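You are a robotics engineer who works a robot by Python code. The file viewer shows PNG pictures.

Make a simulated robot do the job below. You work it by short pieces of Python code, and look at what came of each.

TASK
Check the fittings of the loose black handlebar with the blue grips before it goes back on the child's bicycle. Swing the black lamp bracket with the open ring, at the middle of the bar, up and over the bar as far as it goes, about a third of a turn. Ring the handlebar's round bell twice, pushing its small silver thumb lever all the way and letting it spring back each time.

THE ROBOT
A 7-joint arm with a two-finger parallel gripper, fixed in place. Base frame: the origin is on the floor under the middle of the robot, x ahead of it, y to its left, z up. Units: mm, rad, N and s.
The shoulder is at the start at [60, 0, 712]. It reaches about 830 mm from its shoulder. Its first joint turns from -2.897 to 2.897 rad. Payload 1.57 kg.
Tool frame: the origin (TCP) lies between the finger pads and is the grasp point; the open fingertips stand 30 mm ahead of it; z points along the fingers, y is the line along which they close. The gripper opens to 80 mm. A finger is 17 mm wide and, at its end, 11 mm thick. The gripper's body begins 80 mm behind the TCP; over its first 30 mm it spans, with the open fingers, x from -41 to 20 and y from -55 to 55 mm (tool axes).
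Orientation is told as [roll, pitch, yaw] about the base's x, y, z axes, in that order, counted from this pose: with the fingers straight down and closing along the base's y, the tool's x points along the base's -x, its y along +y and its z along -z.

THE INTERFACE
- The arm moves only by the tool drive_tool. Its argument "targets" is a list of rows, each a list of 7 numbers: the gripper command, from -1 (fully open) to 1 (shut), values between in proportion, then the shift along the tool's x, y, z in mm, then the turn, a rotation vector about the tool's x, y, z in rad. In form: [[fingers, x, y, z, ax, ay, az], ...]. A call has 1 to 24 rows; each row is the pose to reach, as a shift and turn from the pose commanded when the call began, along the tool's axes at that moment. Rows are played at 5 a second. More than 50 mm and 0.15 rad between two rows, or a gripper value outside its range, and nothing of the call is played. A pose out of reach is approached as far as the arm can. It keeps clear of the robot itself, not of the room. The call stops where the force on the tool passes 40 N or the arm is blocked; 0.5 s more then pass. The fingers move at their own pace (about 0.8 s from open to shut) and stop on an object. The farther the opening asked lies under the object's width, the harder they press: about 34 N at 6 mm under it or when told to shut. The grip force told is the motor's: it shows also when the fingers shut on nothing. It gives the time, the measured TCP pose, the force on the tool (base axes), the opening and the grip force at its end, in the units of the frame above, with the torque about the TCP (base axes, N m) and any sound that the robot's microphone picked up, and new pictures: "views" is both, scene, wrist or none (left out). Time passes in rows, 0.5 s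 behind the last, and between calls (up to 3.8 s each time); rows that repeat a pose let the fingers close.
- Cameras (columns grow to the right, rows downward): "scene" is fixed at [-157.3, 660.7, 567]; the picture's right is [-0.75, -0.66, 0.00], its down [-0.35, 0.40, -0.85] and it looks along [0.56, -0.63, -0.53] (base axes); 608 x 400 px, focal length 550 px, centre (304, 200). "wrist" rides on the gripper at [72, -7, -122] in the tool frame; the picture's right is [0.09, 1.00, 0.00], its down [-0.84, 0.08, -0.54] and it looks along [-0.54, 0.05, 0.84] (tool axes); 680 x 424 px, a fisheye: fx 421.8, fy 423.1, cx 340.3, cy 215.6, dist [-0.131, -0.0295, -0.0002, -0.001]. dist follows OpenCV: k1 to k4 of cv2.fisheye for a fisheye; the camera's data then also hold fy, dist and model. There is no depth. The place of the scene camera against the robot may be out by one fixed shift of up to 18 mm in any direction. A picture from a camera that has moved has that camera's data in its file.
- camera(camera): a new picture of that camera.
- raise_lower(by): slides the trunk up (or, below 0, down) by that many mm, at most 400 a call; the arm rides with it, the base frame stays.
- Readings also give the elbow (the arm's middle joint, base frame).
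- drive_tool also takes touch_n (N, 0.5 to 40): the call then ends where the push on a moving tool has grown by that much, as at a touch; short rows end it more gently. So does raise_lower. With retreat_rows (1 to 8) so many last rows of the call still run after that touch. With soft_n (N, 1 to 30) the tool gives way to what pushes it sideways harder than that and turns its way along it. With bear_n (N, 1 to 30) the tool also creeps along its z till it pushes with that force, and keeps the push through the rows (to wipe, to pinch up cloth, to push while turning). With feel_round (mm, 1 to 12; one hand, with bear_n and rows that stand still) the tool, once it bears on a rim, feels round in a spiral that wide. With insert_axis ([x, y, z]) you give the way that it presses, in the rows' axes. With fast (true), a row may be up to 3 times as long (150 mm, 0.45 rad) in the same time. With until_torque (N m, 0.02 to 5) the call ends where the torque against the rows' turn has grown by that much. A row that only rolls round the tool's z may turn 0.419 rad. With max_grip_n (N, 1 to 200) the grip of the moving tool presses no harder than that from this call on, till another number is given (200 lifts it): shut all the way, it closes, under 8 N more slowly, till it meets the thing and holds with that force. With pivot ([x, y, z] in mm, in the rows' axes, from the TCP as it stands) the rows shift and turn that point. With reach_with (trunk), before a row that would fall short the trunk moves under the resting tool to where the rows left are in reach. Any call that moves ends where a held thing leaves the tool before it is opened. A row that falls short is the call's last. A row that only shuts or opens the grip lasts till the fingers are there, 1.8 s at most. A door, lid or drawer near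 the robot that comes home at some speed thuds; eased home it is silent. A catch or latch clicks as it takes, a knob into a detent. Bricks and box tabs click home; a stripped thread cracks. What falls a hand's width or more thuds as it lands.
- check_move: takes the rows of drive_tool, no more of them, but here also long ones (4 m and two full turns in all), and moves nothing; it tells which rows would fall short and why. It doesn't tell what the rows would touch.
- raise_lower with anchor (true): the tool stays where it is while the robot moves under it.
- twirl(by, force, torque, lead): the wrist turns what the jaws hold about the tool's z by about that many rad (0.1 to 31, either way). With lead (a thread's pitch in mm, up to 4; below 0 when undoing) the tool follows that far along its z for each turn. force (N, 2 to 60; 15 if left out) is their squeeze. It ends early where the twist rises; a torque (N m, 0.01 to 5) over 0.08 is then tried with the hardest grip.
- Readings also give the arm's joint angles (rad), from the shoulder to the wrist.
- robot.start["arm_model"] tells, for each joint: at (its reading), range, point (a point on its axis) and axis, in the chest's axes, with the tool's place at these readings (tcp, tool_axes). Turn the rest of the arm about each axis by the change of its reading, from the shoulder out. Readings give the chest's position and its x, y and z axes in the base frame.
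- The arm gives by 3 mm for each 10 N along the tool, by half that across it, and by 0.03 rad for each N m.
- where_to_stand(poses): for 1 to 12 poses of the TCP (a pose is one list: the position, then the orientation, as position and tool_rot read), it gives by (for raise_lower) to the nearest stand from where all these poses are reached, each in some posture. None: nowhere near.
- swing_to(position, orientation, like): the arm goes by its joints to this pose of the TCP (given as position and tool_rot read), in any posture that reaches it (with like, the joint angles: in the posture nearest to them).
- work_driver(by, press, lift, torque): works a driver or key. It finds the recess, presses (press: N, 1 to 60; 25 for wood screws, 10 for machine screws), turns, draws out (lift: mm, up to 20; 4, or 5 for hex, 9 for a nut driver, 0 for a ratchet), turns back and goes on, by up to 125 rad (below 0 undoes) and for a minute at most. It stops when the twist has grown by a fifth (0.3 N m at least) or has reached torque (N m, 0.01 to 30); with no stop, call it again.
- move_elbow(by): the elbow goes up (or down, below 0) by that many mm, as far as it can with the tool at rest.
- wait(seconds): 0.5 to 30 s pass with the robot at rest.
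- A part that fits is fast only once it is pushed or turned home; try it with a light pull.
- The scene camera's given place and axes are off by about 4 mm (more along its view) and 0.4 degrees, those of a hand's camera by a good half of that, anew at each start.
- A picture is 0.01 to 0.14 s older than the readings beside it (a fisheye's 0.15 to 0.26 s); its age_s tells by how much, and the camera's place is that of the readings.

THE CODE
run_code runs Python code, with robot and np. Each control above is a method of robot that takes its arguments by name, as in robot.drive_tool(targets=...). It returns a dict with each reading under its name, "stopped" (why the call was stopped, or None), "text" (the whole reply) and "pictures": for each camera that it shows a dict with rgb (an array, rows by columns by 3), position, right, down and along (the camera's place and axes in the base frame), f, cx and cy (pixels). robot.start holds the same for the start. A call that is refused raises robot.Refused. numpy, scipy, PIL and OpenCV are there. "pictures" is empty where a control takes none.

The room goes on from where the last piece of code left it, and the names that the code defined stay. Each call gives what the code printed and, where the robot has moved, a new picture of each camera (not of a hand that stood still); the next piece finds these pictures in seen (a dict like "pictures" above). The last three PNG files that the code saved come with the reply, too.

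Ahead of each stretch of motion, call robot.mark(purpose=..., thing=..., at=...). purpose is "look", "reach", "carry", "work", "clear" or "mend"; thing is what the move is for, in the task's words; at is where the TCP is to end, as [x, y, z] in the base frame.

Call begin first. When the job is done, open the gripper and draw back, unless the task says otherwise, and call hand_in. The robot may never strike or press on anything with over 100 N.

Request:
begin()

```text
The code runs in /workdir/runs/start0.
time: 0.0
position: [209.0, 318.8, 282.1]
tool_rot: [0.0, 0.0, 0.0]
force: [-0.4, -0.2, 0.2]
moment: [0.0, 0.02, 0.01]
gripper_width: 80.0
gripper_force: 0.0
joint angles: [-0.874, 0.113, -0.276, 1.861, 0.033, -1.97, 1.161]
elbow: [95.2, 52.2, 417.3]
trunk travel left (down, up): [-87.0, 903.0]
chest position: [-0.7, -1.2, 711.7]
chest axes: [[1.0, 0.0004, 0.0], [-0.0004, 1.0, 0.0], [0.0, 0.0, 1.0]]
at 0 s; pictures: scene, wrist
```

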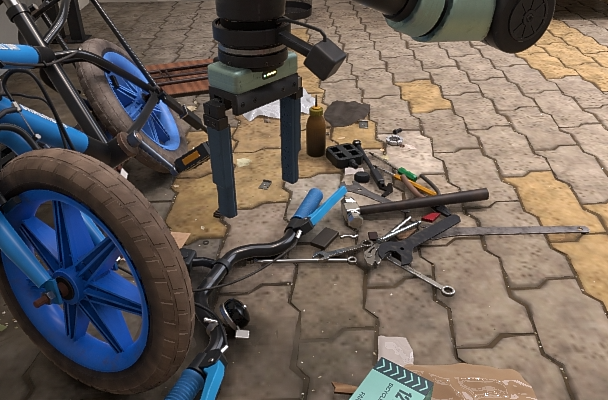

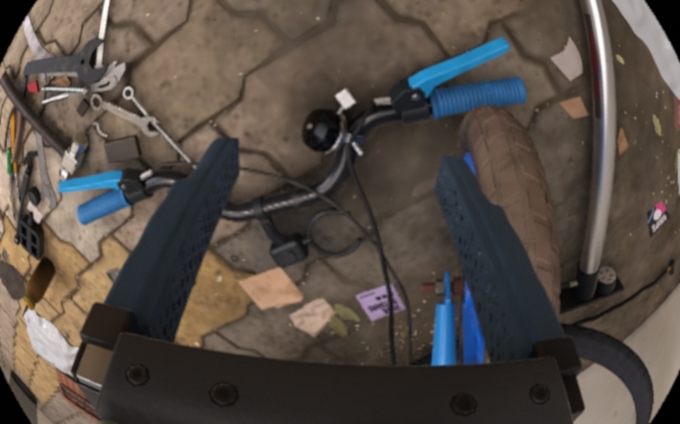

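```python
from PIL import Image
import cv2, json
print(robot.start.keys())
for k,v in robot.start['pictures'].items():
    print(k,{a:b for a,b in v.items() if a!='rgb'})
print(robot.start['arm_model'])
S0=robot.start['pictures']['scene'];W0=robot.start['pictures']['wrist']
def crop(p,box,s,name,grid=None):
    im=Image.fromarray(p['rgb'] if isinstance(p,dict) else p).crop(box)
    im=im.resize((im.width*s,im.height*s),Image.BICUBIC)
    if grid:
        from PIL import ImageDraw
        d=ImageDraw.Draw(im)
        for x in range((box[0]//grid+1)*grid,box[2],grid):
            X=(x-box[0]+.5)*s
            d.line([(X,0),(X,8)],fill='yellow');d.text((X+2,8),str(x),fill='yellow')
        for y in range((box[1]//grid+1)*grid,box[3],grid):
            Y=(y-box[1]+.5)*s
            d.line([(0,Y),(8,Y)],fill='yellow');d.text((10,Y-4),str(y),fill='yellow')
    im.save(name)
crop(S0,(130,170,380,400),5,'a.png',10)
crop(W0,(210,60,450,300),5,'b.png',10)
```

```text
dict_keys(['stopped', 'text', 'time', 'position', 'tool_rot', 'force', 'moment', 'gripper_width', 'gripper_force', 'joint angles', 'elbow', 'trunk travel left (down, up)', 'chest position', 'chest axes', 'pictures', 'arm_model'])
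scene {'position': array([-157.3,  660.7,  567. ]), 'right': array([-0.7485, -0.6631,  0.    ]), 'down': array([-0.3518,  0.397 , -0.8477]), 'along': array([ 0.5622, -0.6345, -0.5305]), 'f': 549.5, 'cx': 304.0, 'cy': 200.0, 'age_s': 0.04}
wrist {'position': array([137.3, 311.8, 403.2]), 'right': array([-0.0933,  0.9957, -0.0017]), 'down': array([0.837 , 0.0793, 0.5415]), 'along': array([ 0.5392,  0.0491, -0.8407]), 'f': 421.8, 'cx': 340.3, 'cy': 215.6, 'fy': 423.1, 'dist': array([-0.131 , -0.0295, -0.0002, -0.001 ]), 'model': 'fisheye', 'age_s': 0.211}
{'at': [-0.87371, 0.11414, -0.27663, 1.86139, 0.03386, -1.97083, 1.16134], 'range': [[-2.86234, 2.86234], [-1.15192, 2.16421], [-2.56563, 2.56563], [0.03491, 2.56563], [-2.86234, 2.86234], [-2.00713, 2.00713], [-3.00197, 3.00197]], 'point': [[60.0, 0.0, 90.0], [60.0, 0.0, 0.0], [66.6, 7.9, -89.4], [94.1, 53.6, -294.7], [134.9, 145.2, -285.2], [209.7, 317.6, -205.7], [209.7, 317.6, -275.7]], 'axis': [[0.0, 0.0, -1.0], [0.7667, -0.642, 0.0], [0.0731, 0.0873, -0.9935], [0.9117, -0.4096, 0.0311], [0.3663, 0.845, 0.3895], [0.9175, -0.3977, -0.0001], [-0.0001, 0.0001, -1.0]], 'slides': [False, False, False, False, False, False, False], 'tcp': [209.6, 317.6, -430.7], 'tool_axes': [[-1.0, -0.0004, 0.0001], [-0.0004, 1.0, 0.0001], [-0.0001, 0.0001, -1.0]]}
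at 0 s; pictures: a.png, b.png
```

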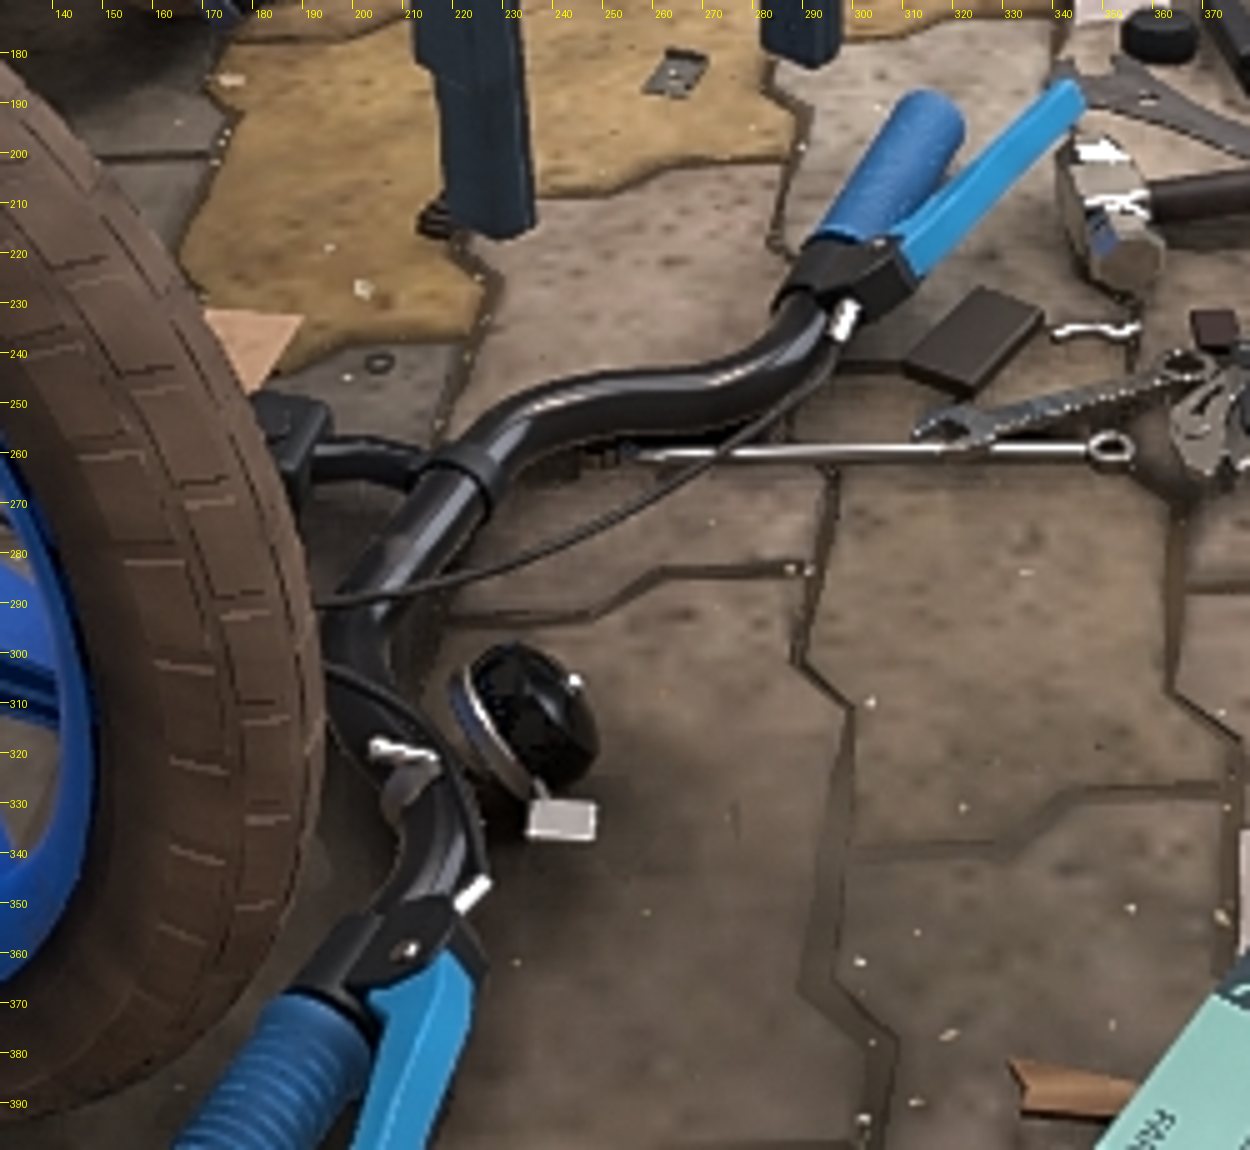

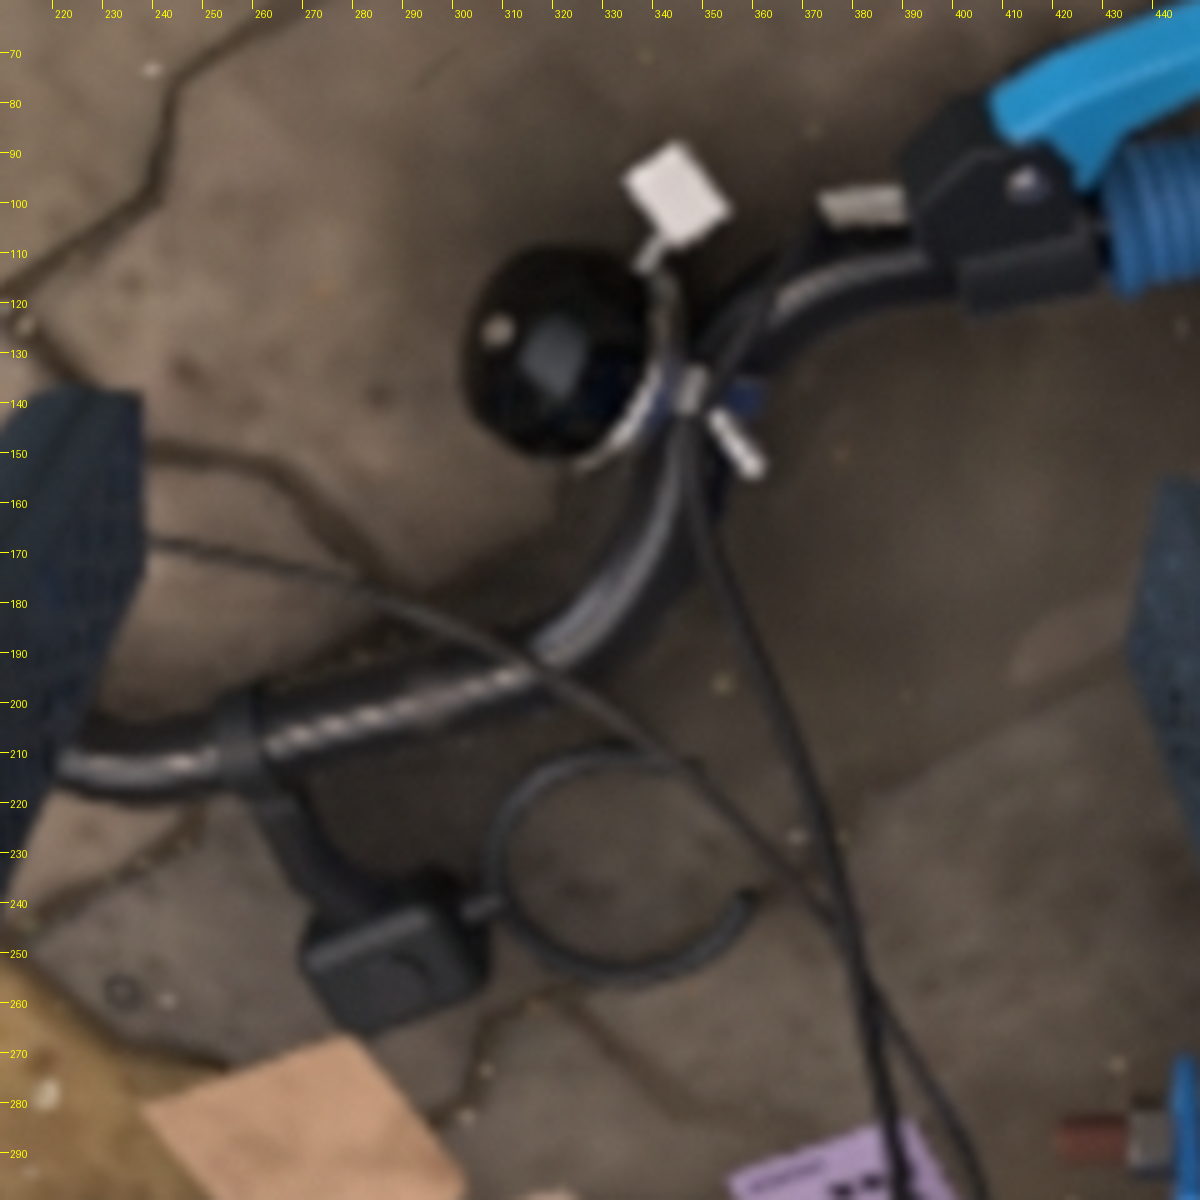

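```python
from scipy.spatial.transform import Rotation as Rot
from scipy.optimize import least_squares
np.set_printoptions(precision=3,suppress=True)
def Rc(p): return np.array([p['right'],p['down'],p['along']]).T
def ray(p,u,v):
    if p.get('model')=='fisheye':
        K=np.array([[p['f'],0,p['cx']],[0,p['fy'],p['cy']],[0,0,1]])
        q=cv2.fisheye.undistortPoints(np.array([[[u,v]]],float),K,np.array(p['dist']))[0,0]
    else: q=[(u-p['cx'])/p['f'],(v-p['cy'])/p['f']]
    d=Rc(p)@np.array([q[0],q[1],1]);return np.array(p['position']),d/np.linalg.norm(d)
def proj(p,X):
    X=np.atleast_2d(X).astype(float);c=(X-p['position'])@Rc(p)
    if p.get('model')=='fisheye':
        r=np.hypot(c[:,0],c[:,1]);th=np.arctan2(r,c[:,2]);k=p['dist']
        td=th*(1+k[0]*th**2+k[1]*th**4+k[2]*th**6+k[3]*th**8)
        return np.c_[p['cx']+p['f']*td*c[:,0]/r,p['cy']+p['fy']*td*c[:,1]/r]
    return np.c_[p['cx']+p['f']*c[:,0]/c[:,2],p['cy']+p['f']*c[:,1]/c[:,2]]
def tri(*obs):
    A=np.zeros((3,3));b=np.zeros(3);rs=[ray(*o) for o in obs]
    for o,d in rs:
        M=np.eye(3)-np.outer(d,d);A+=M;b+=M@o
    X=np.linalg.solve(A,b)
    return X,[round(float(np.linalg.norm(np.cross(X-o,d))),1) for o,d in rs]
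def atz(p,u,v,z):
    o,d=ray(p,u,v);return o+d*(z-o[2])/d[2]
def s_(x,y): return (130+x/5-.5,170+y/5-.5)
def w_(x,y): return (210+x/5-.5,60+y/5-.5)
prs={'bellnut':((575,681),(498,330)),'pad':((561,820),(677,195)),'screwhead':((378,747),(752,468)),'pivot':((408,949),(1024,183)),'adj':((472,893),(862,205)),'washer':((379,363),(122,992)),'speck':((347,377),(167,1000)),'collar':((455,475),(240,740)),'paper':((303,316),(140,1108)),'blockcorner':((328,405),(305,965))}
for k,(a,b) in prs.items():
    print(k,*tri((S0,*s_(*a)),(W0,*w_(*b))))
crop(S0,(0,0,608,400),2,'a.png',50)
crop(W0,(0,0,680,424),2,'b.png',50)
```

```text
bellnut [273.028 296.054  47.407] [0.9, 0.9]
pad [247.885 326.03   34.891] [0.6, 0.6]
screwhead [298.361 345.024  42.215] [0.6, 0.6]
pivot [235.146 387.143  46.361] [1.1, 1.1]
adj [245.376 359.48   36.528] [0.2, 0.2]
washer [460.191 212.034  16.092] [1.6, 1.6]
speck [462.883 223.233  14.824] [2.0, 2.0]
collar [376.393 247.317  33.137] [3.5, 3.5]
paper [495.358 215.125  19.892] [2.2, 2.2]
blockcorner [421.041 262.016  47.118] [0.9, 0.9]
at 0 s; pictures: a.png, b.png
```

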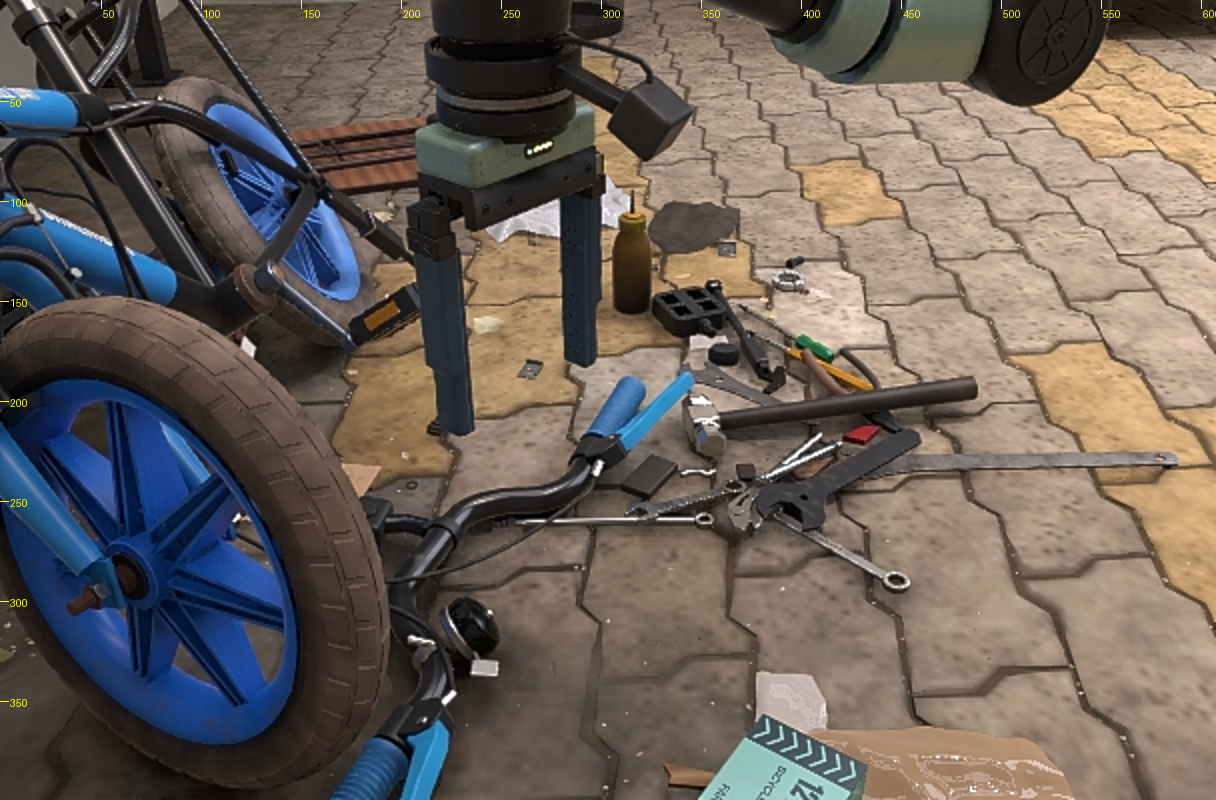

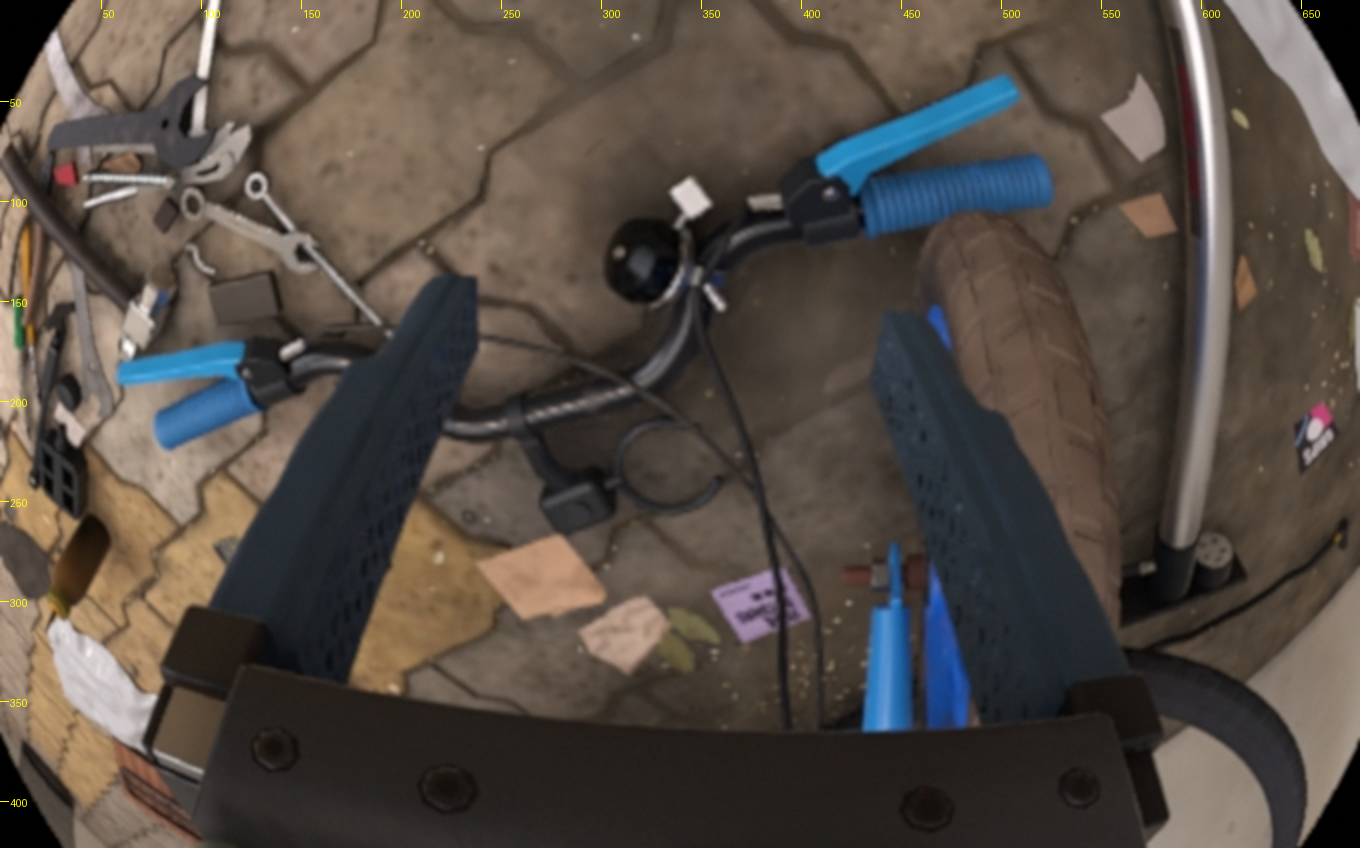

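```python
from PIL import ImageDraw
def over(p,box,s,name,pts=(),lines=(),grid=10,gam=1.0):
    rgb=(255*(p['rgb']/255.)**gam).astype(np.uint8)
    crop(rgb,box,s,name,grid)
    im=Image.open(name);d=ImageDraw.Draw(im)
    f=lambda X:(proj(p,X)-box[:2]+.5)*s
    for X in pts:
        for x,y in f(X): d.ellipse([x-2,y-2,x+2,y+2],fill='red')
    for L in lines:
        d.line([tuple(q) for q in f(L)],fill='lime')
    im.save(name)
T=np.array([209,318.8,282.1])
tips=[T+[a,b,-30] for a in(-8.5,8.5) for b in(-51,-40,40,51)]
over(S0,(195,130,315,230),10,'a.png',tips)
over(W0,(190,110,490,230),4,'b.png',tips)
over(S0,(250,200,420,400),6,'c.png')
```

```text
at 0 s; pictures: a.png, b.png, c.png
```

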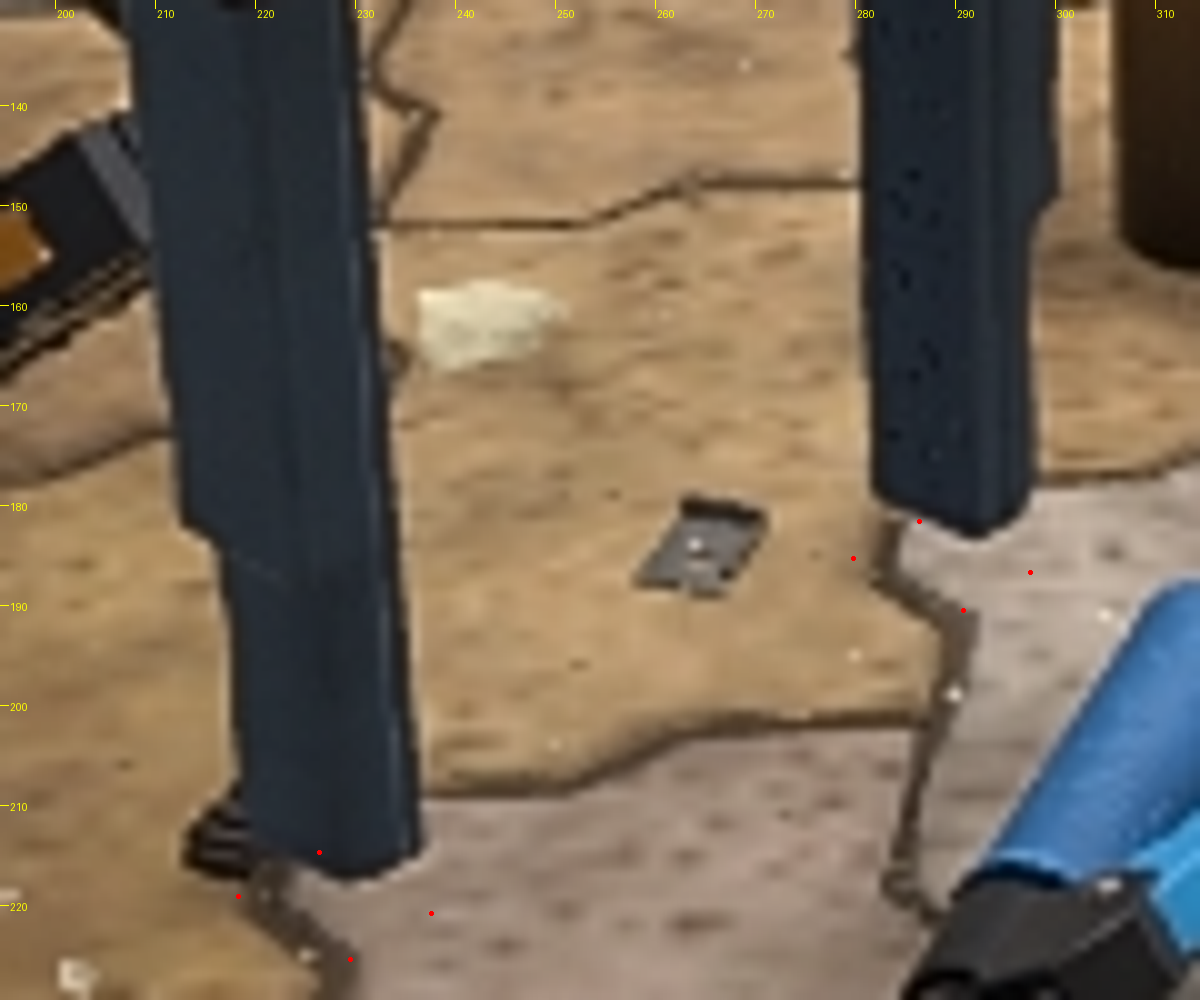

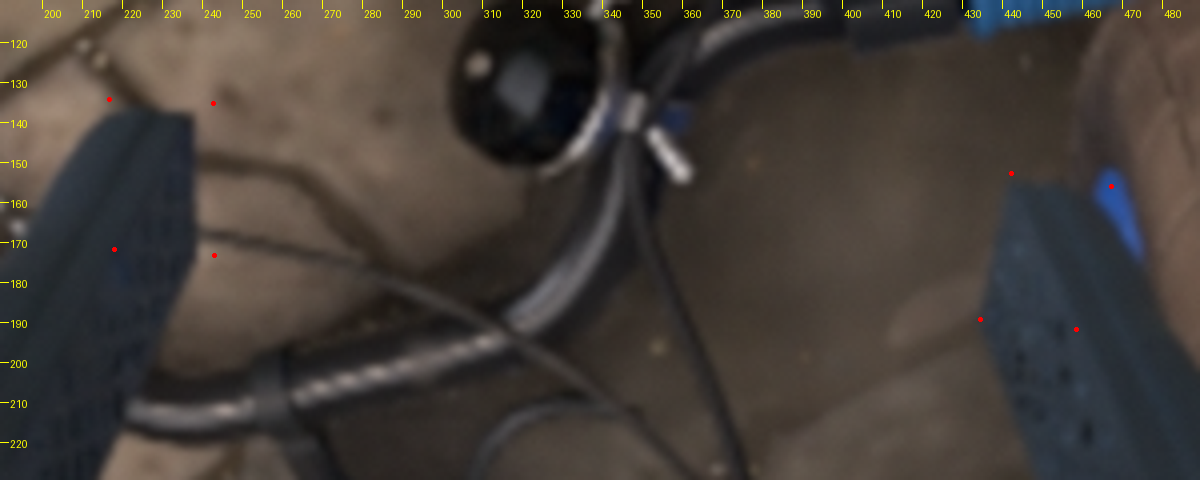

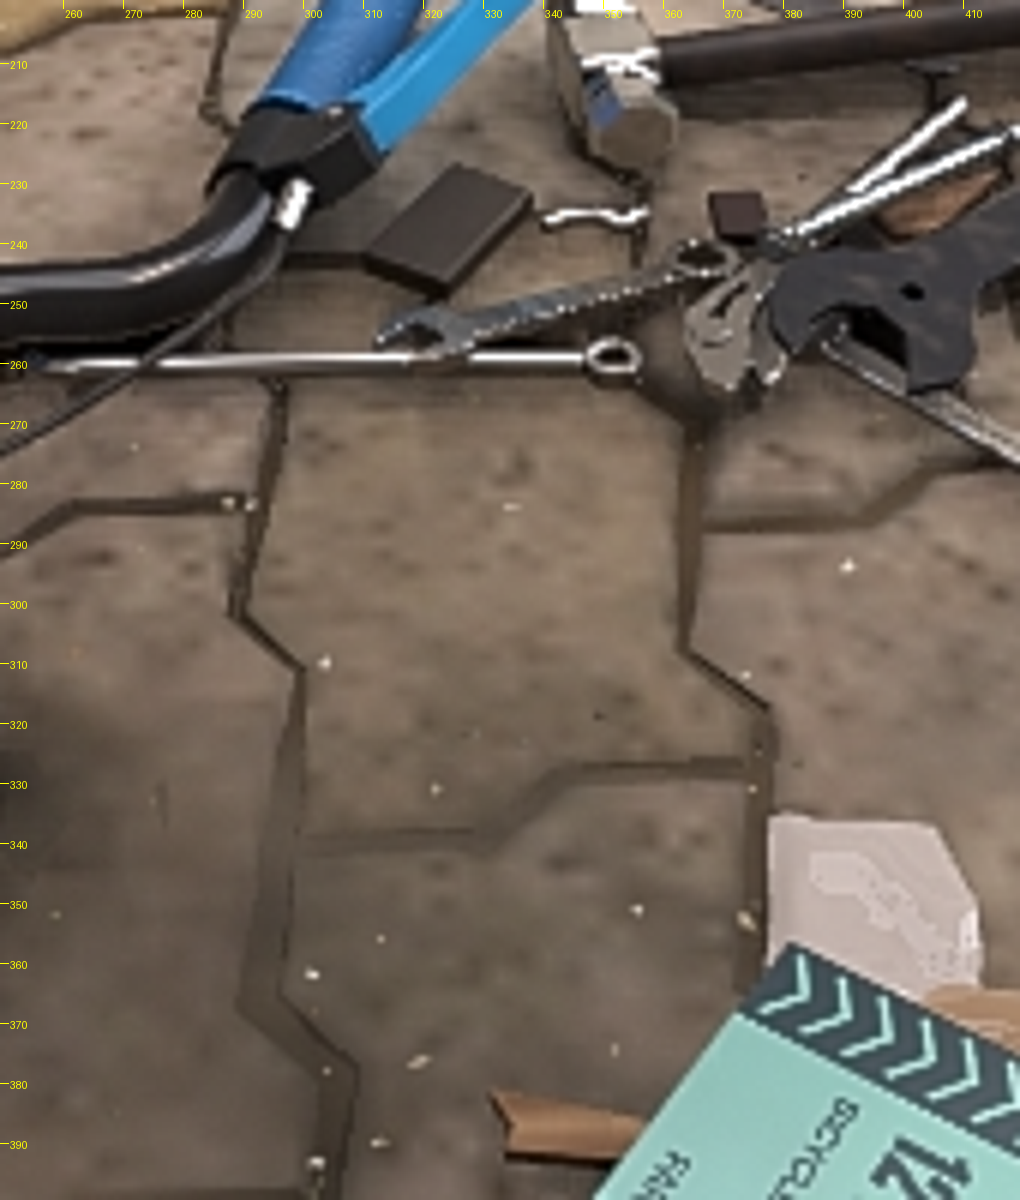

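```python
floor=[((287.5,283),(214.5,124.5)),((291,283.5),(210.5,121)),((303.6,310),(240,73.3)),((301.5,361.8),(317.5,18)),((334.5,284),(175,76.5)),((322,331),(255,30)),
 (s_(379,363),w_(122,992)),(s_(347,377),w_(167,1000)),(s_(303,316),w_(140,1108))]
free=[(s_(*prs[k][0]),w_(*prs[k][1])) for k in('bellnut','pad','screwhead','pivot','adj')]
def adj(p,t,r,local=False):
    q=dict(p);R=Rc(p)
    q['position']=p['position']+(R@t if local else t)
    R2=R@Rot.from_rotvec(r).as_matrix()
    q['right'],q['down'],q['along']=R2.T
    return q
def res(x):
    S=adj(S0,x[:3],x[3:6]);W=adj(W0,x[6:9],x[9:12],True);r=[]
    for a,b in floor:
        X=atz(W,*b,0.5);r+=list((proj(S,X)[0]-a)/0.8)
    for a,b in free:
        X,_=tri((S,*a),(W,*b));r+=list((proj(S,X)[0]-a)/0.5)
    r+=list((proj(S,T+[-8.5,-40,-30])[0]-[292.3,183.5])/1.0)
    r+=list((proj(S,T+[8.5,-40,-30])[0]-[281.6,178.8])/1.0)
    r+=list((proj(S,T+[-8.5,40,-30])[0]-[237,214.5])/1.0)
    for X,u in((T+[-8.5,-40,-30],(237.7,137.7)),(T+[8.5,-40,-30],(238.5,174)),(T+[-8.5,40,-30],(442,155)),(T+[8.5,40,-30],(434.5,190))):
        r+=list((proj(W,X)[0]-u)/2.5)
    r+=list(x[:3]/10)+list(x[3:6]/.005)+list(x[6:9]/2)+list(x[9:]/.003)
    return np.array(r)
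sol=least_squares(res,np.zeros(12),x_scale=[1]*3+[.001]*3+[1]*3+[.001]*3);cal=sol.x;print(cal,sol.fun)
cS=lambda p:adj(p,cal[:3],cal[3:6]);cW=lambda p:adj(p,cal[6:9],cal[9:12],True)
S=cS(S0);W=cW(W0)
for k,(a,b) in prs.items():
    print(k,*tri((S,*s_(*a)),(W,*w_(*b))))
print('gripendR',*tri((S,315,192),(W,82,214)))
print('leverR',*tri((S,344,188),(W,60,186)))
print('pivR',*tri((S,*s_(878,243)),(W,124,186)))
over(W,(230,170,400,280),8,'a.png',gam=.6)
over(S,(165,235,255,345),11,'b.png',gam=.6)
over(W,(290,75,400,175),11,'c.png',gam=.6)
```

```text
[ 3.402 -3.725 -8.452 -0.005 -0.003 -0.001  1.055 -0.705  1.19  -0.
 -0.001 -0.   ] [-0.142  0.283  0.332 -0.769 -0.201  0.135 -0.374  0.12  -0.397  0.199
  0.423 -0.148 -0.037 -0.185  0.623 -0.103 -0.455  1.04   0.476  0.146
  0.192  0.047 -0.62  -0.278  0.453  0.135 -0.621 -0.218 -0.141  0.283
 -0.669 -0.186  1.043 -0.354  0.856 -0.378  0.693  0.366 -0.385 -0.375
 -0.555  0.343  0.34  -0.372 -0.845 -0.901 -0.505 -0.148  0.527 -0.352
  0.595 -0.027 -0.258 -0.023]
bellnut [275.905 296.152  37.31 ] [0.4, 0.4]
pad [249.702 326.819  26.209] [0.2, 0.2]
screwhead [300.687 345.914  33.436] [0.4, 0.4]
pivot [235.968 388.59   39.586] [0.3, 0.3]
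adj [246.678 360.687  28.862] [0.4, 0.4]
washer [470.519 208.414  -0.018] [0.1, 0.1]
speck [472.655 220.161  -0.676] [0.3, 0.3]
collar [383.168 245.375  19.42 ] [2.4, 2.4]
paper [506.24  211.676   4.087] [0.2, 0.2]
blockcorner [428.222 260.546  34.174] [0.9, 0.9]
gripendR [405.837  -2.094  29.589] [0.4, 0.4]
leverR [347.714 -11.187  57.199] [0.6, 0.6]
pivR [350.76   89.285  42.781] [0.8, 0.8]
at 0 s; pictures: a.png, b.png, c.png
```

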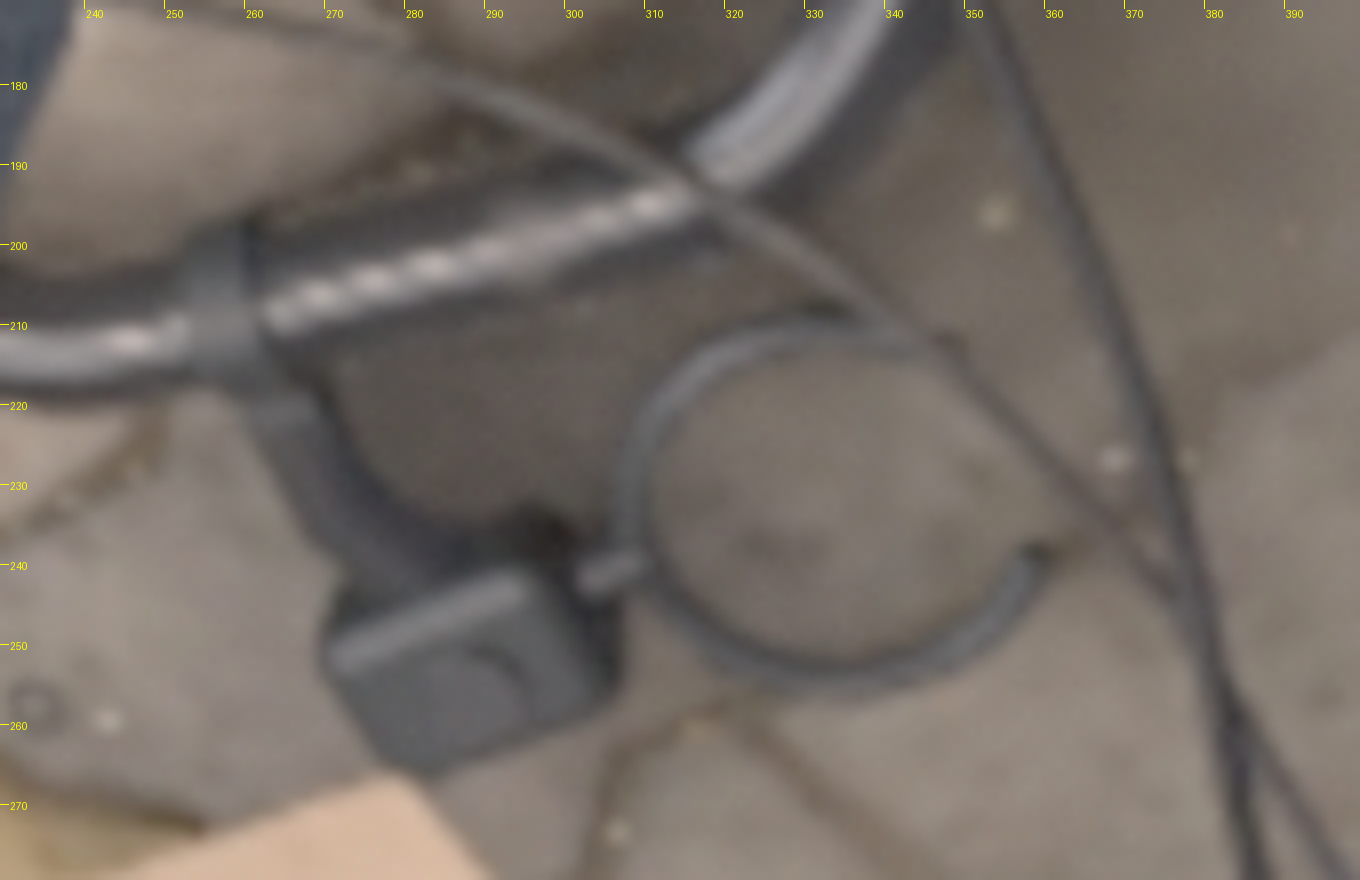

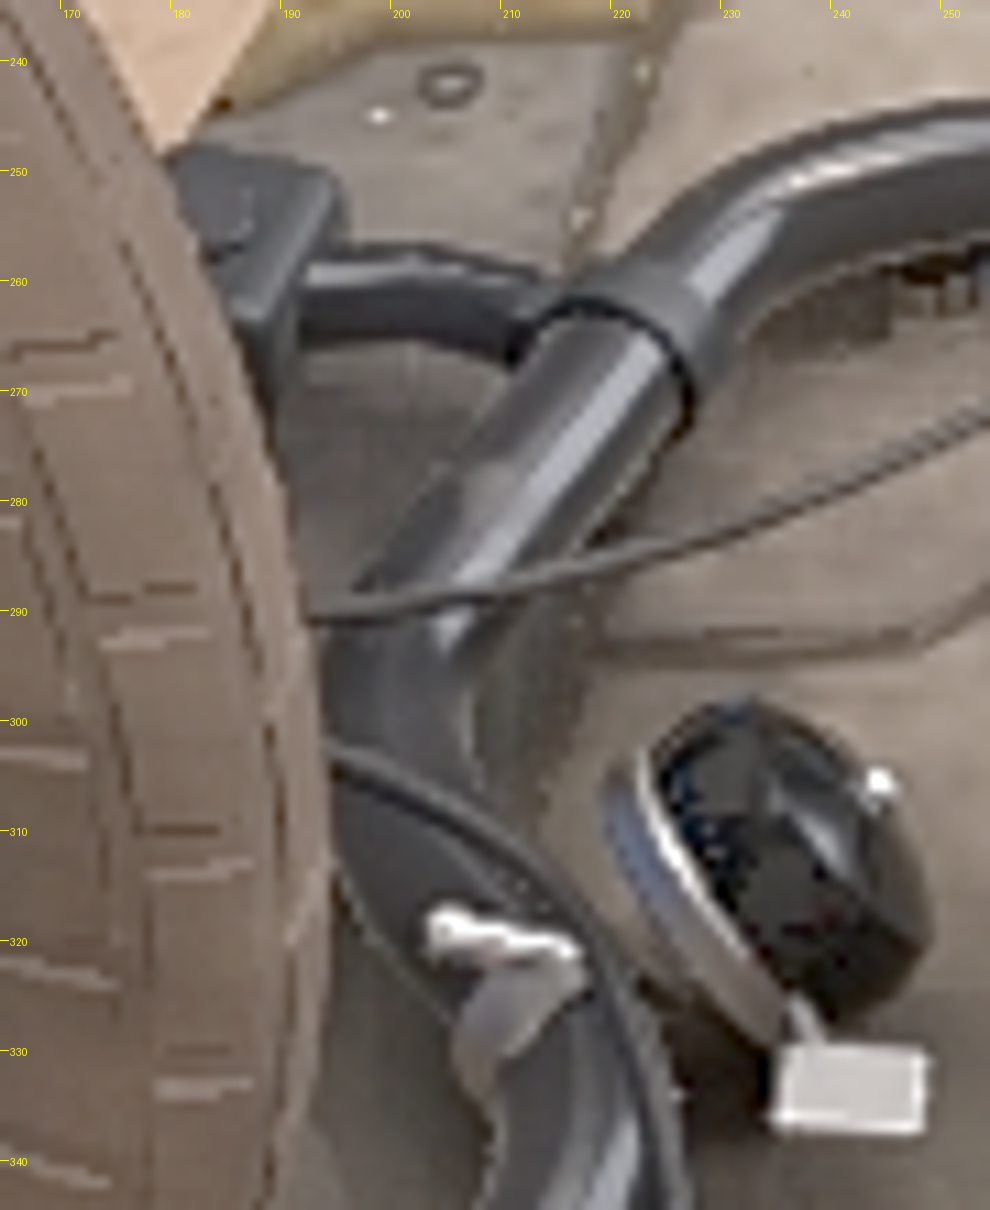

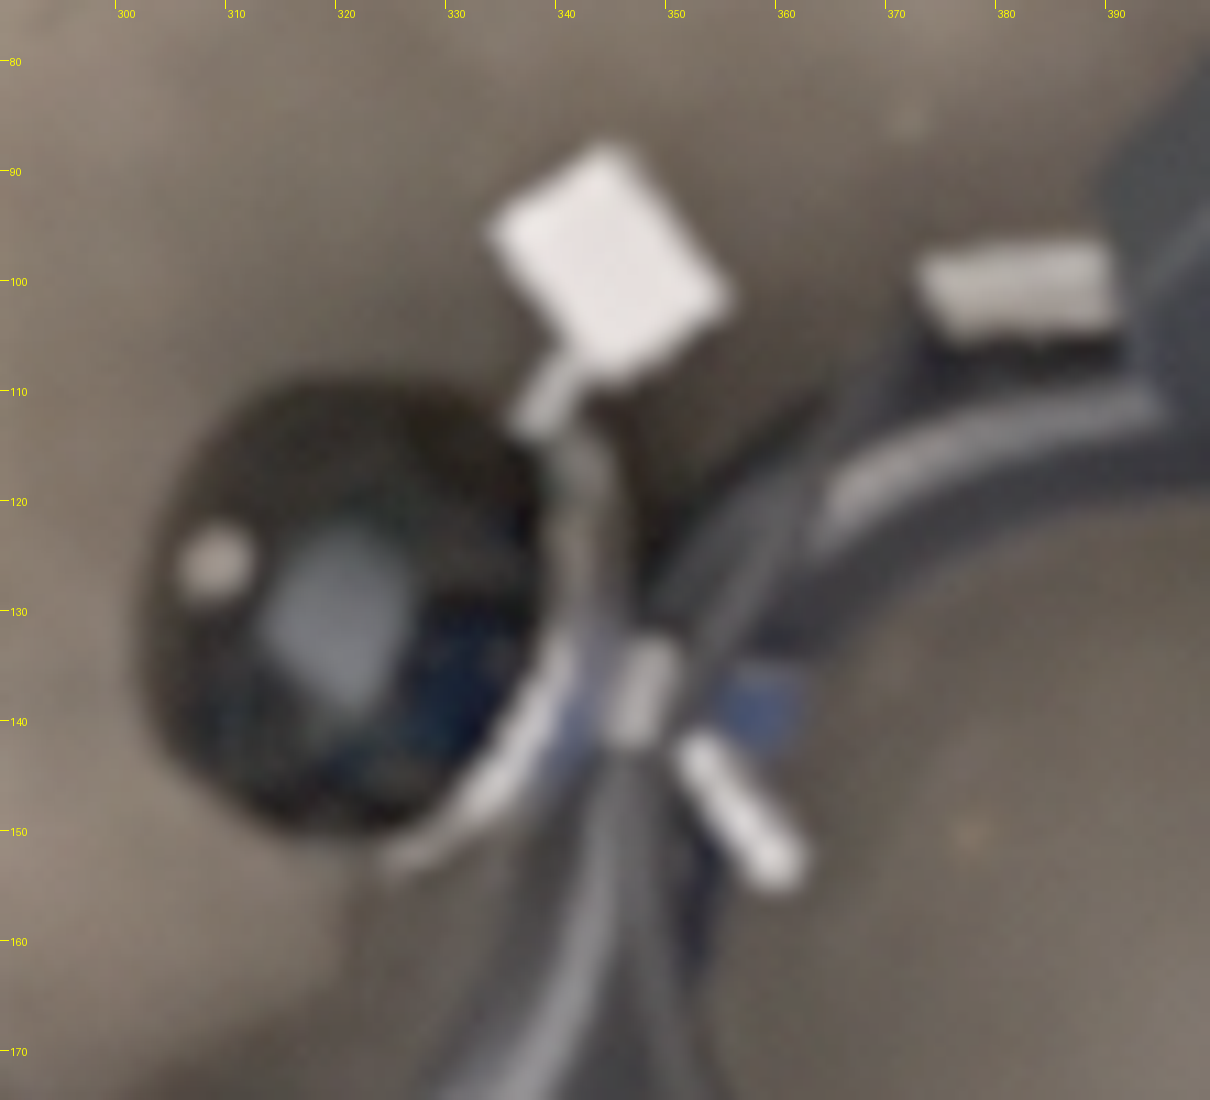

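```python
def curve_match(pa,ca,pb,cb):
    cb=np.array(cb,float);t=np.linspace(0,len(cb)-1,400)
    d=np.c_[np.interp(t,range(len(cb)),cb[:,0]),np.interp(t,range(len(cb)),cb[:,1])]
    out=[]
    for a in ca:
        rs=[tri((pa,*a),(pb,*b)) for b in d]
        def err(X):o,dd=ray(pa,*a);return np.linalg.norm(np.cross(X-o,dd))
        i=np.argmin([err(r[0]) for r in rs]);print(a,d[i],*rs[i]);out.append(rs[i][0])
    return np.array(out)
print('cable1');c1=curve_match(S,[(193,290),(205,289),(217,286),(230,282),(243,276.5),(255,271.5)],W,[(238,166.5),(257,171),(279,177.5),(300,186.5),(318,194),(341,208),(360,226),(376,244)])
print('cable2');c2=curve_match(S,[(194,302.5),(203,306),(212,313),(219,322)],W,[(372,104),(360,122),(349,143),(348,158),(353,172),(364,197),(374,225),(383,256)])
print('bar');b=curve_match(S,[(221,267),(215,274),(210,280.5),(204,288)],W,[(240,211),(257,208),(275,203.5),(294,198.8),(312,194),(325,188)])
for z in (10,12,14): print(z,atz(W,257,208,z),atz(W,312,194,z),atz(S,221.5,266.5,z),atz(S,204,288,z))
print('block',tri((S,194,251),(W,272,252)),tri((S,187.5,263),(W,294,243)),tri((S,181,248),(W,281,266)))
for z in (33,): print([atz(W,*u,z) for u in[(270,251),(295,241),(305,256),(281,267)]])
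for z in (5,15,25): print(z,[atz(W,*u,z) for u in[(308,240),(312,220),(332,210),(348,213),(359,239),(335,255)]])
print('axle inner');[print(atz(W,421,288,z)) for z in(120,140,160,180)]
print('axle outer');[print(atz(S,35,304,z)) for z in(120,140,160,180)]
print('hub');[print(atz(S,65,288,z)) for z in(120,140,160,180)]
```

```text
cable1
(193, 290) [329.298 200.877] [356.116 321.229  34.947] [0.0, 0.0]
(205, 289) [313.579 192.158] [350.868 304.557  28.905] [0.0, 0.0]
(217, 286) [296.684 185.079] [345.881 286.696  25.795] [0.0, 0.0]
(230, 282) [278.614 177.386] [338.931 267.731  25.135] [0.0, 0.0]
(243, 276.5) [258.544 171.456] [333.564 246.755  25.395] [0.0, 0.0]
(255, 271.5) [238.333 166.579] [330.819 224.756  22.826] [0.0, 0.0]
cable2
(194, 302.5) [356.474 179.895] [322.53  344.69   48.259] [0.1, 0.1]
(203, 306) [351.246 167.088] [311.476 338.658  44.52 ] [0.0, 0.0]
(212, 313) [348.456 151.158] [298.5   334.807  37.275] [0.1, 0.1]
(219, 322) [354.018 133.421] [280.688 338.241  35.022] [0.0, 0.0]
bar
(221, 267) [267.647 205.338] [370.327 257.271  29.965] [0.0, 0.0]
(215, 274) [286.048 200.767] [360.395 277.093  34.258] [0.0, 0.0]
(210, 280.5) [299.323 197.38 ] [355.979 290.495  32.893] [0.0, 0.0]
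(204, 288) [312.13 193.94] [354.119 303.364  27.862] [0.4, 0.4]
10 [387.401 242.121  10.   ] [364.123 302.583  10.   ] [390.488 240.84   10.   ] [371.725 291.534  10.   ]
12 [386.124 242.482  12.   ] [362.965 302.635  12.   ] [388.503 242.357  12.   ] [369.809 292.866  12.   ]
14 [384.848 242.843  14.   ] [361.807 302.688  14.   ] [386.518 243.874  14.   ] [367.892 294.198  14.   ]
block (array([428.017, 262.389,  34.016]), [0.4, 0.4]) (array([413.767, 286.684,  32.534]), [0.6, 0.6]) (array([445.449, 273.171,  36.843]), [0.1, 0.1])
[array([428.091, 260.088,  33.   ]), array([411.241, 287.936,  33.   ]), array([430.911, 299.758,  33.   ]), array([450.054, 272.723,  33.   ])]
5 [array([429.045, 301.257,   5.   ]), array([400.725, 304.398,   5.   ]), array([385.369, 325.812,   5.   ]), array([387.605, 343.896,   5.   ]), array([421.92 , 360.322,   5.   ]), array([448.068, 334.55 ,   5.   ])]
15 [array([421.691, 301.549,  15.   ]), array([394.085, 304.611,  15.   ]), array([379.117, 325.485,  15.   ]), array([381.296, 343.114,  15.   ]), array([414.746, 359.125,  15.   ]), array([440.235, 334.003,  15.   ])]
25 [array([414.338, 301.841,  25.   ]), array([387.445, 304.824,  25.   ]), array([372.864, 325.159,  25.   ]), array([374.987, 342.331,  25.   ]), array([407.572, 357.929,  25.   ]), array([432.402, 333.456,  25.   ])]
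axle inner
[390.088 410.761 120.   ]
[372.145 403.813 140.   ]
[354.202 396.864 160.   ]
[336.259 389.916 180.   ]
axle outer
[390.174 511.682 120.   ]
[365.362 518.309 140.   ]
[340.549 524.935 160.   ]
[315.737 531.561 180.   ]
hub
[390.205 474.944 120.   ]
[365.391 483.246 140.   ]
[340.577 491.547 160.   ]
[315.764 499.849 180.   ]
at 0 s; pictures: none, as the robot has not moved
```

```python
R0=np.diag([-1.,1,-1])
def Rof(rpy): return Rot.from_euler('xyz',rpy).as_matrix()@R0
def rpy(R): return Rot.from_matrix(R@R0).as_euler('xyz')
def rv(a,t): a=np.array(a,float);return Rot.from_rotvec(a/np.linalg.norm(a)*t).as_matrix()
D=np.pi/180
A=np.array([386.5,242.4,12]);ax=np.array([-.355,.935,0]);e=np.array([.935,.355,0])
padc=[tri((S,*a),(W,*b)) for a,b in[((248.5,330),(334,95.5)),((248.5,337.5),(345,87.5)),((235,337),(356,101.5)),((235.5,329.5),(344.5,110))]]
for p in padc:print(p)
P=np.array([p[0] for p in padc]);n=np.cross(P[2]-P[0],P[3]-P[1]);print(n/np.linalg.norm(n))
for lean in(15,10,5,0,-10):
    R=Rof([0,lean*D,28*D]);p=np.array([430,280,24])-30*R[:,2]
    try: print(lean,robot.where_to_stand(poses=[list(p)+list(rpy(R))])['text'])
    except Exception as ex: print(ex)
R=Rof([0,0,28*D]);p=np.array([430,280,54.])
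ps=[list(A+rv(ax,-t*D)@(p-A))+list(rpy(rv(ax,-t*D)@R)) for t in(0,20,40,60)]+[[250,327,40,0,0,.5]]
print(robot.where_to_stand(poses=ps))
```

```text
(array([247.706, 316.49 ,  26.058]), [0.2, 0.2])
(array([238.575, 325.659,  25.821]), [0.2, 0.2])
(array([251.332, 337.26 ,  26.856]), [0.0, 0.0])
(array([261.115, 327.492,  26.312]), [0.0, 0.0])
[ 0.019  0.035 -0.999]
15 by: None
10 by: None
5 by: None
0 by: None
-10 by: None
{'stopped': None, 'text': 'by: None', 'by': None, 'pictures': {}}
at 0 s; pictures: scene, wrist
```

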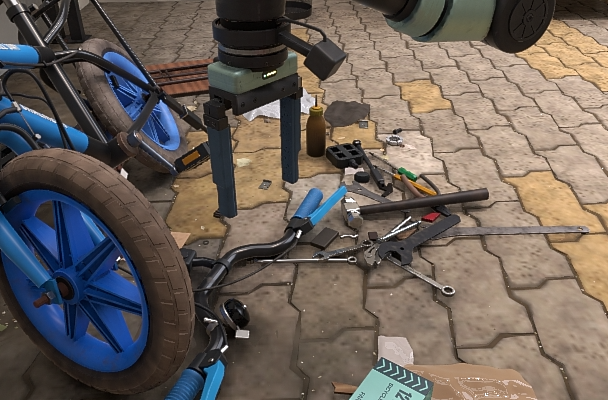

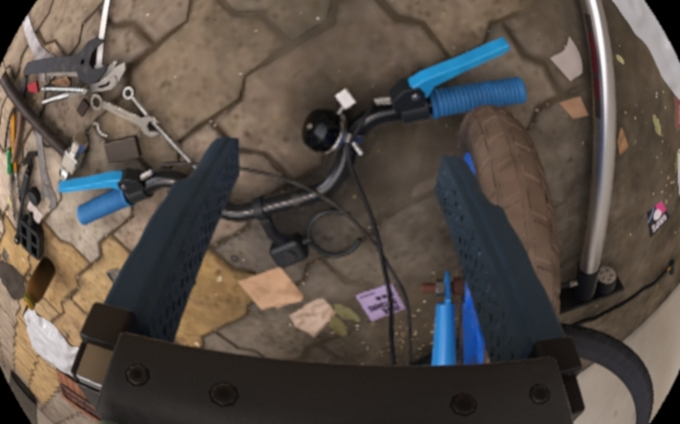

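```python
for yaw in(28,-152):
  for lean in(0,-10,-15,-20,-25,-30,-40,-50,-60):
    R=rv(rv([0,0,1],28*D)@[0,1,0],lean*D)@Rof([0,0,yaw*D]);p=np.array([430,280,24])-30*R[:,2]
    w=p-225*R[:,2]
    print(yaw,lean,np.linalg.norm(w-[60,0,625]),robot.where_to_stand(poses=[list(p)+list(rpy(R))])['text'])
for z in(35,45,60,80,100):
    print(z,robot.where_to_stand(poses=[[250,327,z,0,0,.5]])['text'])
cp=np.array(robot.start['position'],float);cR=Rof(robot.start['tool_rot'])
def row(g,p,R): return [float(g)]+list(map(float,cR.T@(np.array(p)-cp)))+list(map(float,Rot.from_matrix(cR.T@R).as_rotvec()))
for lean in(5,0,-10,-20):
    R=Rof([0,lean*D,28*D]);p=np.array([430,280,24+87])-30*R[:,2]
    print(lean,robot.check_move(targets=[row(-1,p,R)])['text'])
```

```text
28 0 578.8056668692869 by: None
28 -10 546.8996264311894 by: None
28 -15 533.8410750022216 by: None
28 -20 523.0553200002612 by: None
28 -25 514.7695418005379 by: None
28 -30 509.17008800289847 by: None
28 -40 506.4944472647972 by: None
28 -50 515.2832027587086 by: None
28 -60 534.7165444320337 by: None
-152 0 578.8056668692869 by: None
-152 -10 546.8996264311894 by: None
-152 -15 533.8410750022216 by: None
-152 -20 523.0553200002612 by: None
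-152 -25 514.7695418005379 by: None
-152 -30 509.17008800289847 by: None
-152 -40 506.4944472647972 by: None
-152 -50 515.2832027587086 by: None
-152 -60 534.7165444320337 by: None
35 by: None
45 by: None
60 by: 0.0
80 by: 0.0
100 by: 0.0
5 every row is in reach
0 every row is in reach
-10 every row is in reach
-20 every row is in reach
at 0 s; pictures: scene, wrist
```

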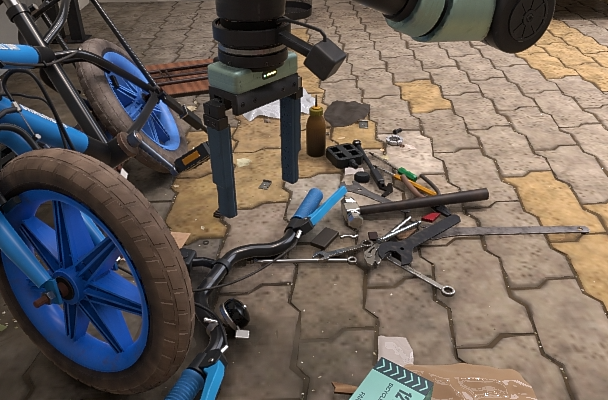

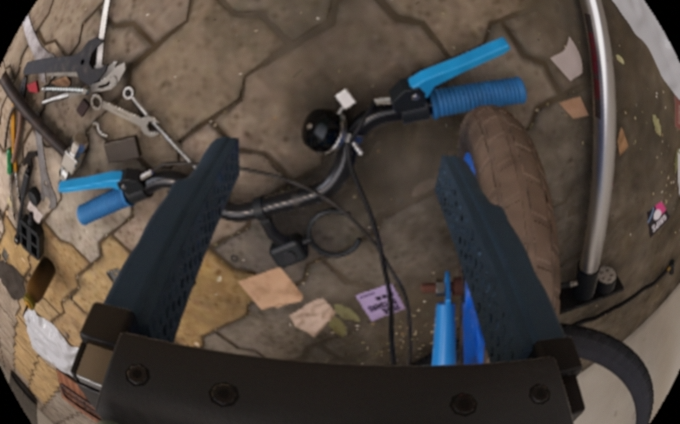

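```python
for z in(20,30,35,40,45,50,54,56,58,60):
    print(z,robot.where_to_stand(poses=[[250,327,z,0,0,.5]])['text'],'|',robot.check_move(targets=[row(-1,[250,327,z],Rof([0,0,.5]))])['text'])
for lean in(10,5,0,-20,-45):
    R=Rof([0,lean*D,28*D]);p=np.array([430,280,24])-30*R[:,2]
    print(lean,robot.check_move(targets=[row(-1,p,R)])['text'])
    p[2]=62
    print('   ',robot.where_to_stand(poses=[list(p)+list(rpy(R))])['text'])
```

```text
20 by: None | every row is in reach
30 by: None | every row is in reach
35 by: None | every row is in reach
40 by: None | every row is in reach
45 by: None | every row is in reach
50 by: None | every row is in reach
54 by: None | every row is in reach
56 by: None | every row is in reach
58 by: 0.0 | every row is in reach
60 by: 0.0 | every row is in reach
10 would fall short: row 1 (row 1: the arm is stretched; short by 73.0 mm and 0.105 rad; no clear posture reaches the last pose from here; with reach_with the robot looks for a place from which the rows are in reach)
    by: None
5 would fall short: row 1 (row 1: the arm is stretched; short by 56.0 mm and 0.087 rad; no clear posture reaches the last pose from here; with reach_with the robot looks for a place from which the rows are in reach)
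    by: None
0 would fall short: row 1 (row 1: the arm is stretched; short by 40.0 mm and 0.052 rad; the last pose is in reach with the trunk moved by -50.0 mm; with reach_with the robot looks for a place from which the rows are in reach)
    by: None
-20 every row is in reach
    by: None
-45 every row is in reach
    by: 0.0
at 0 s; pictures: scene, wrist
```

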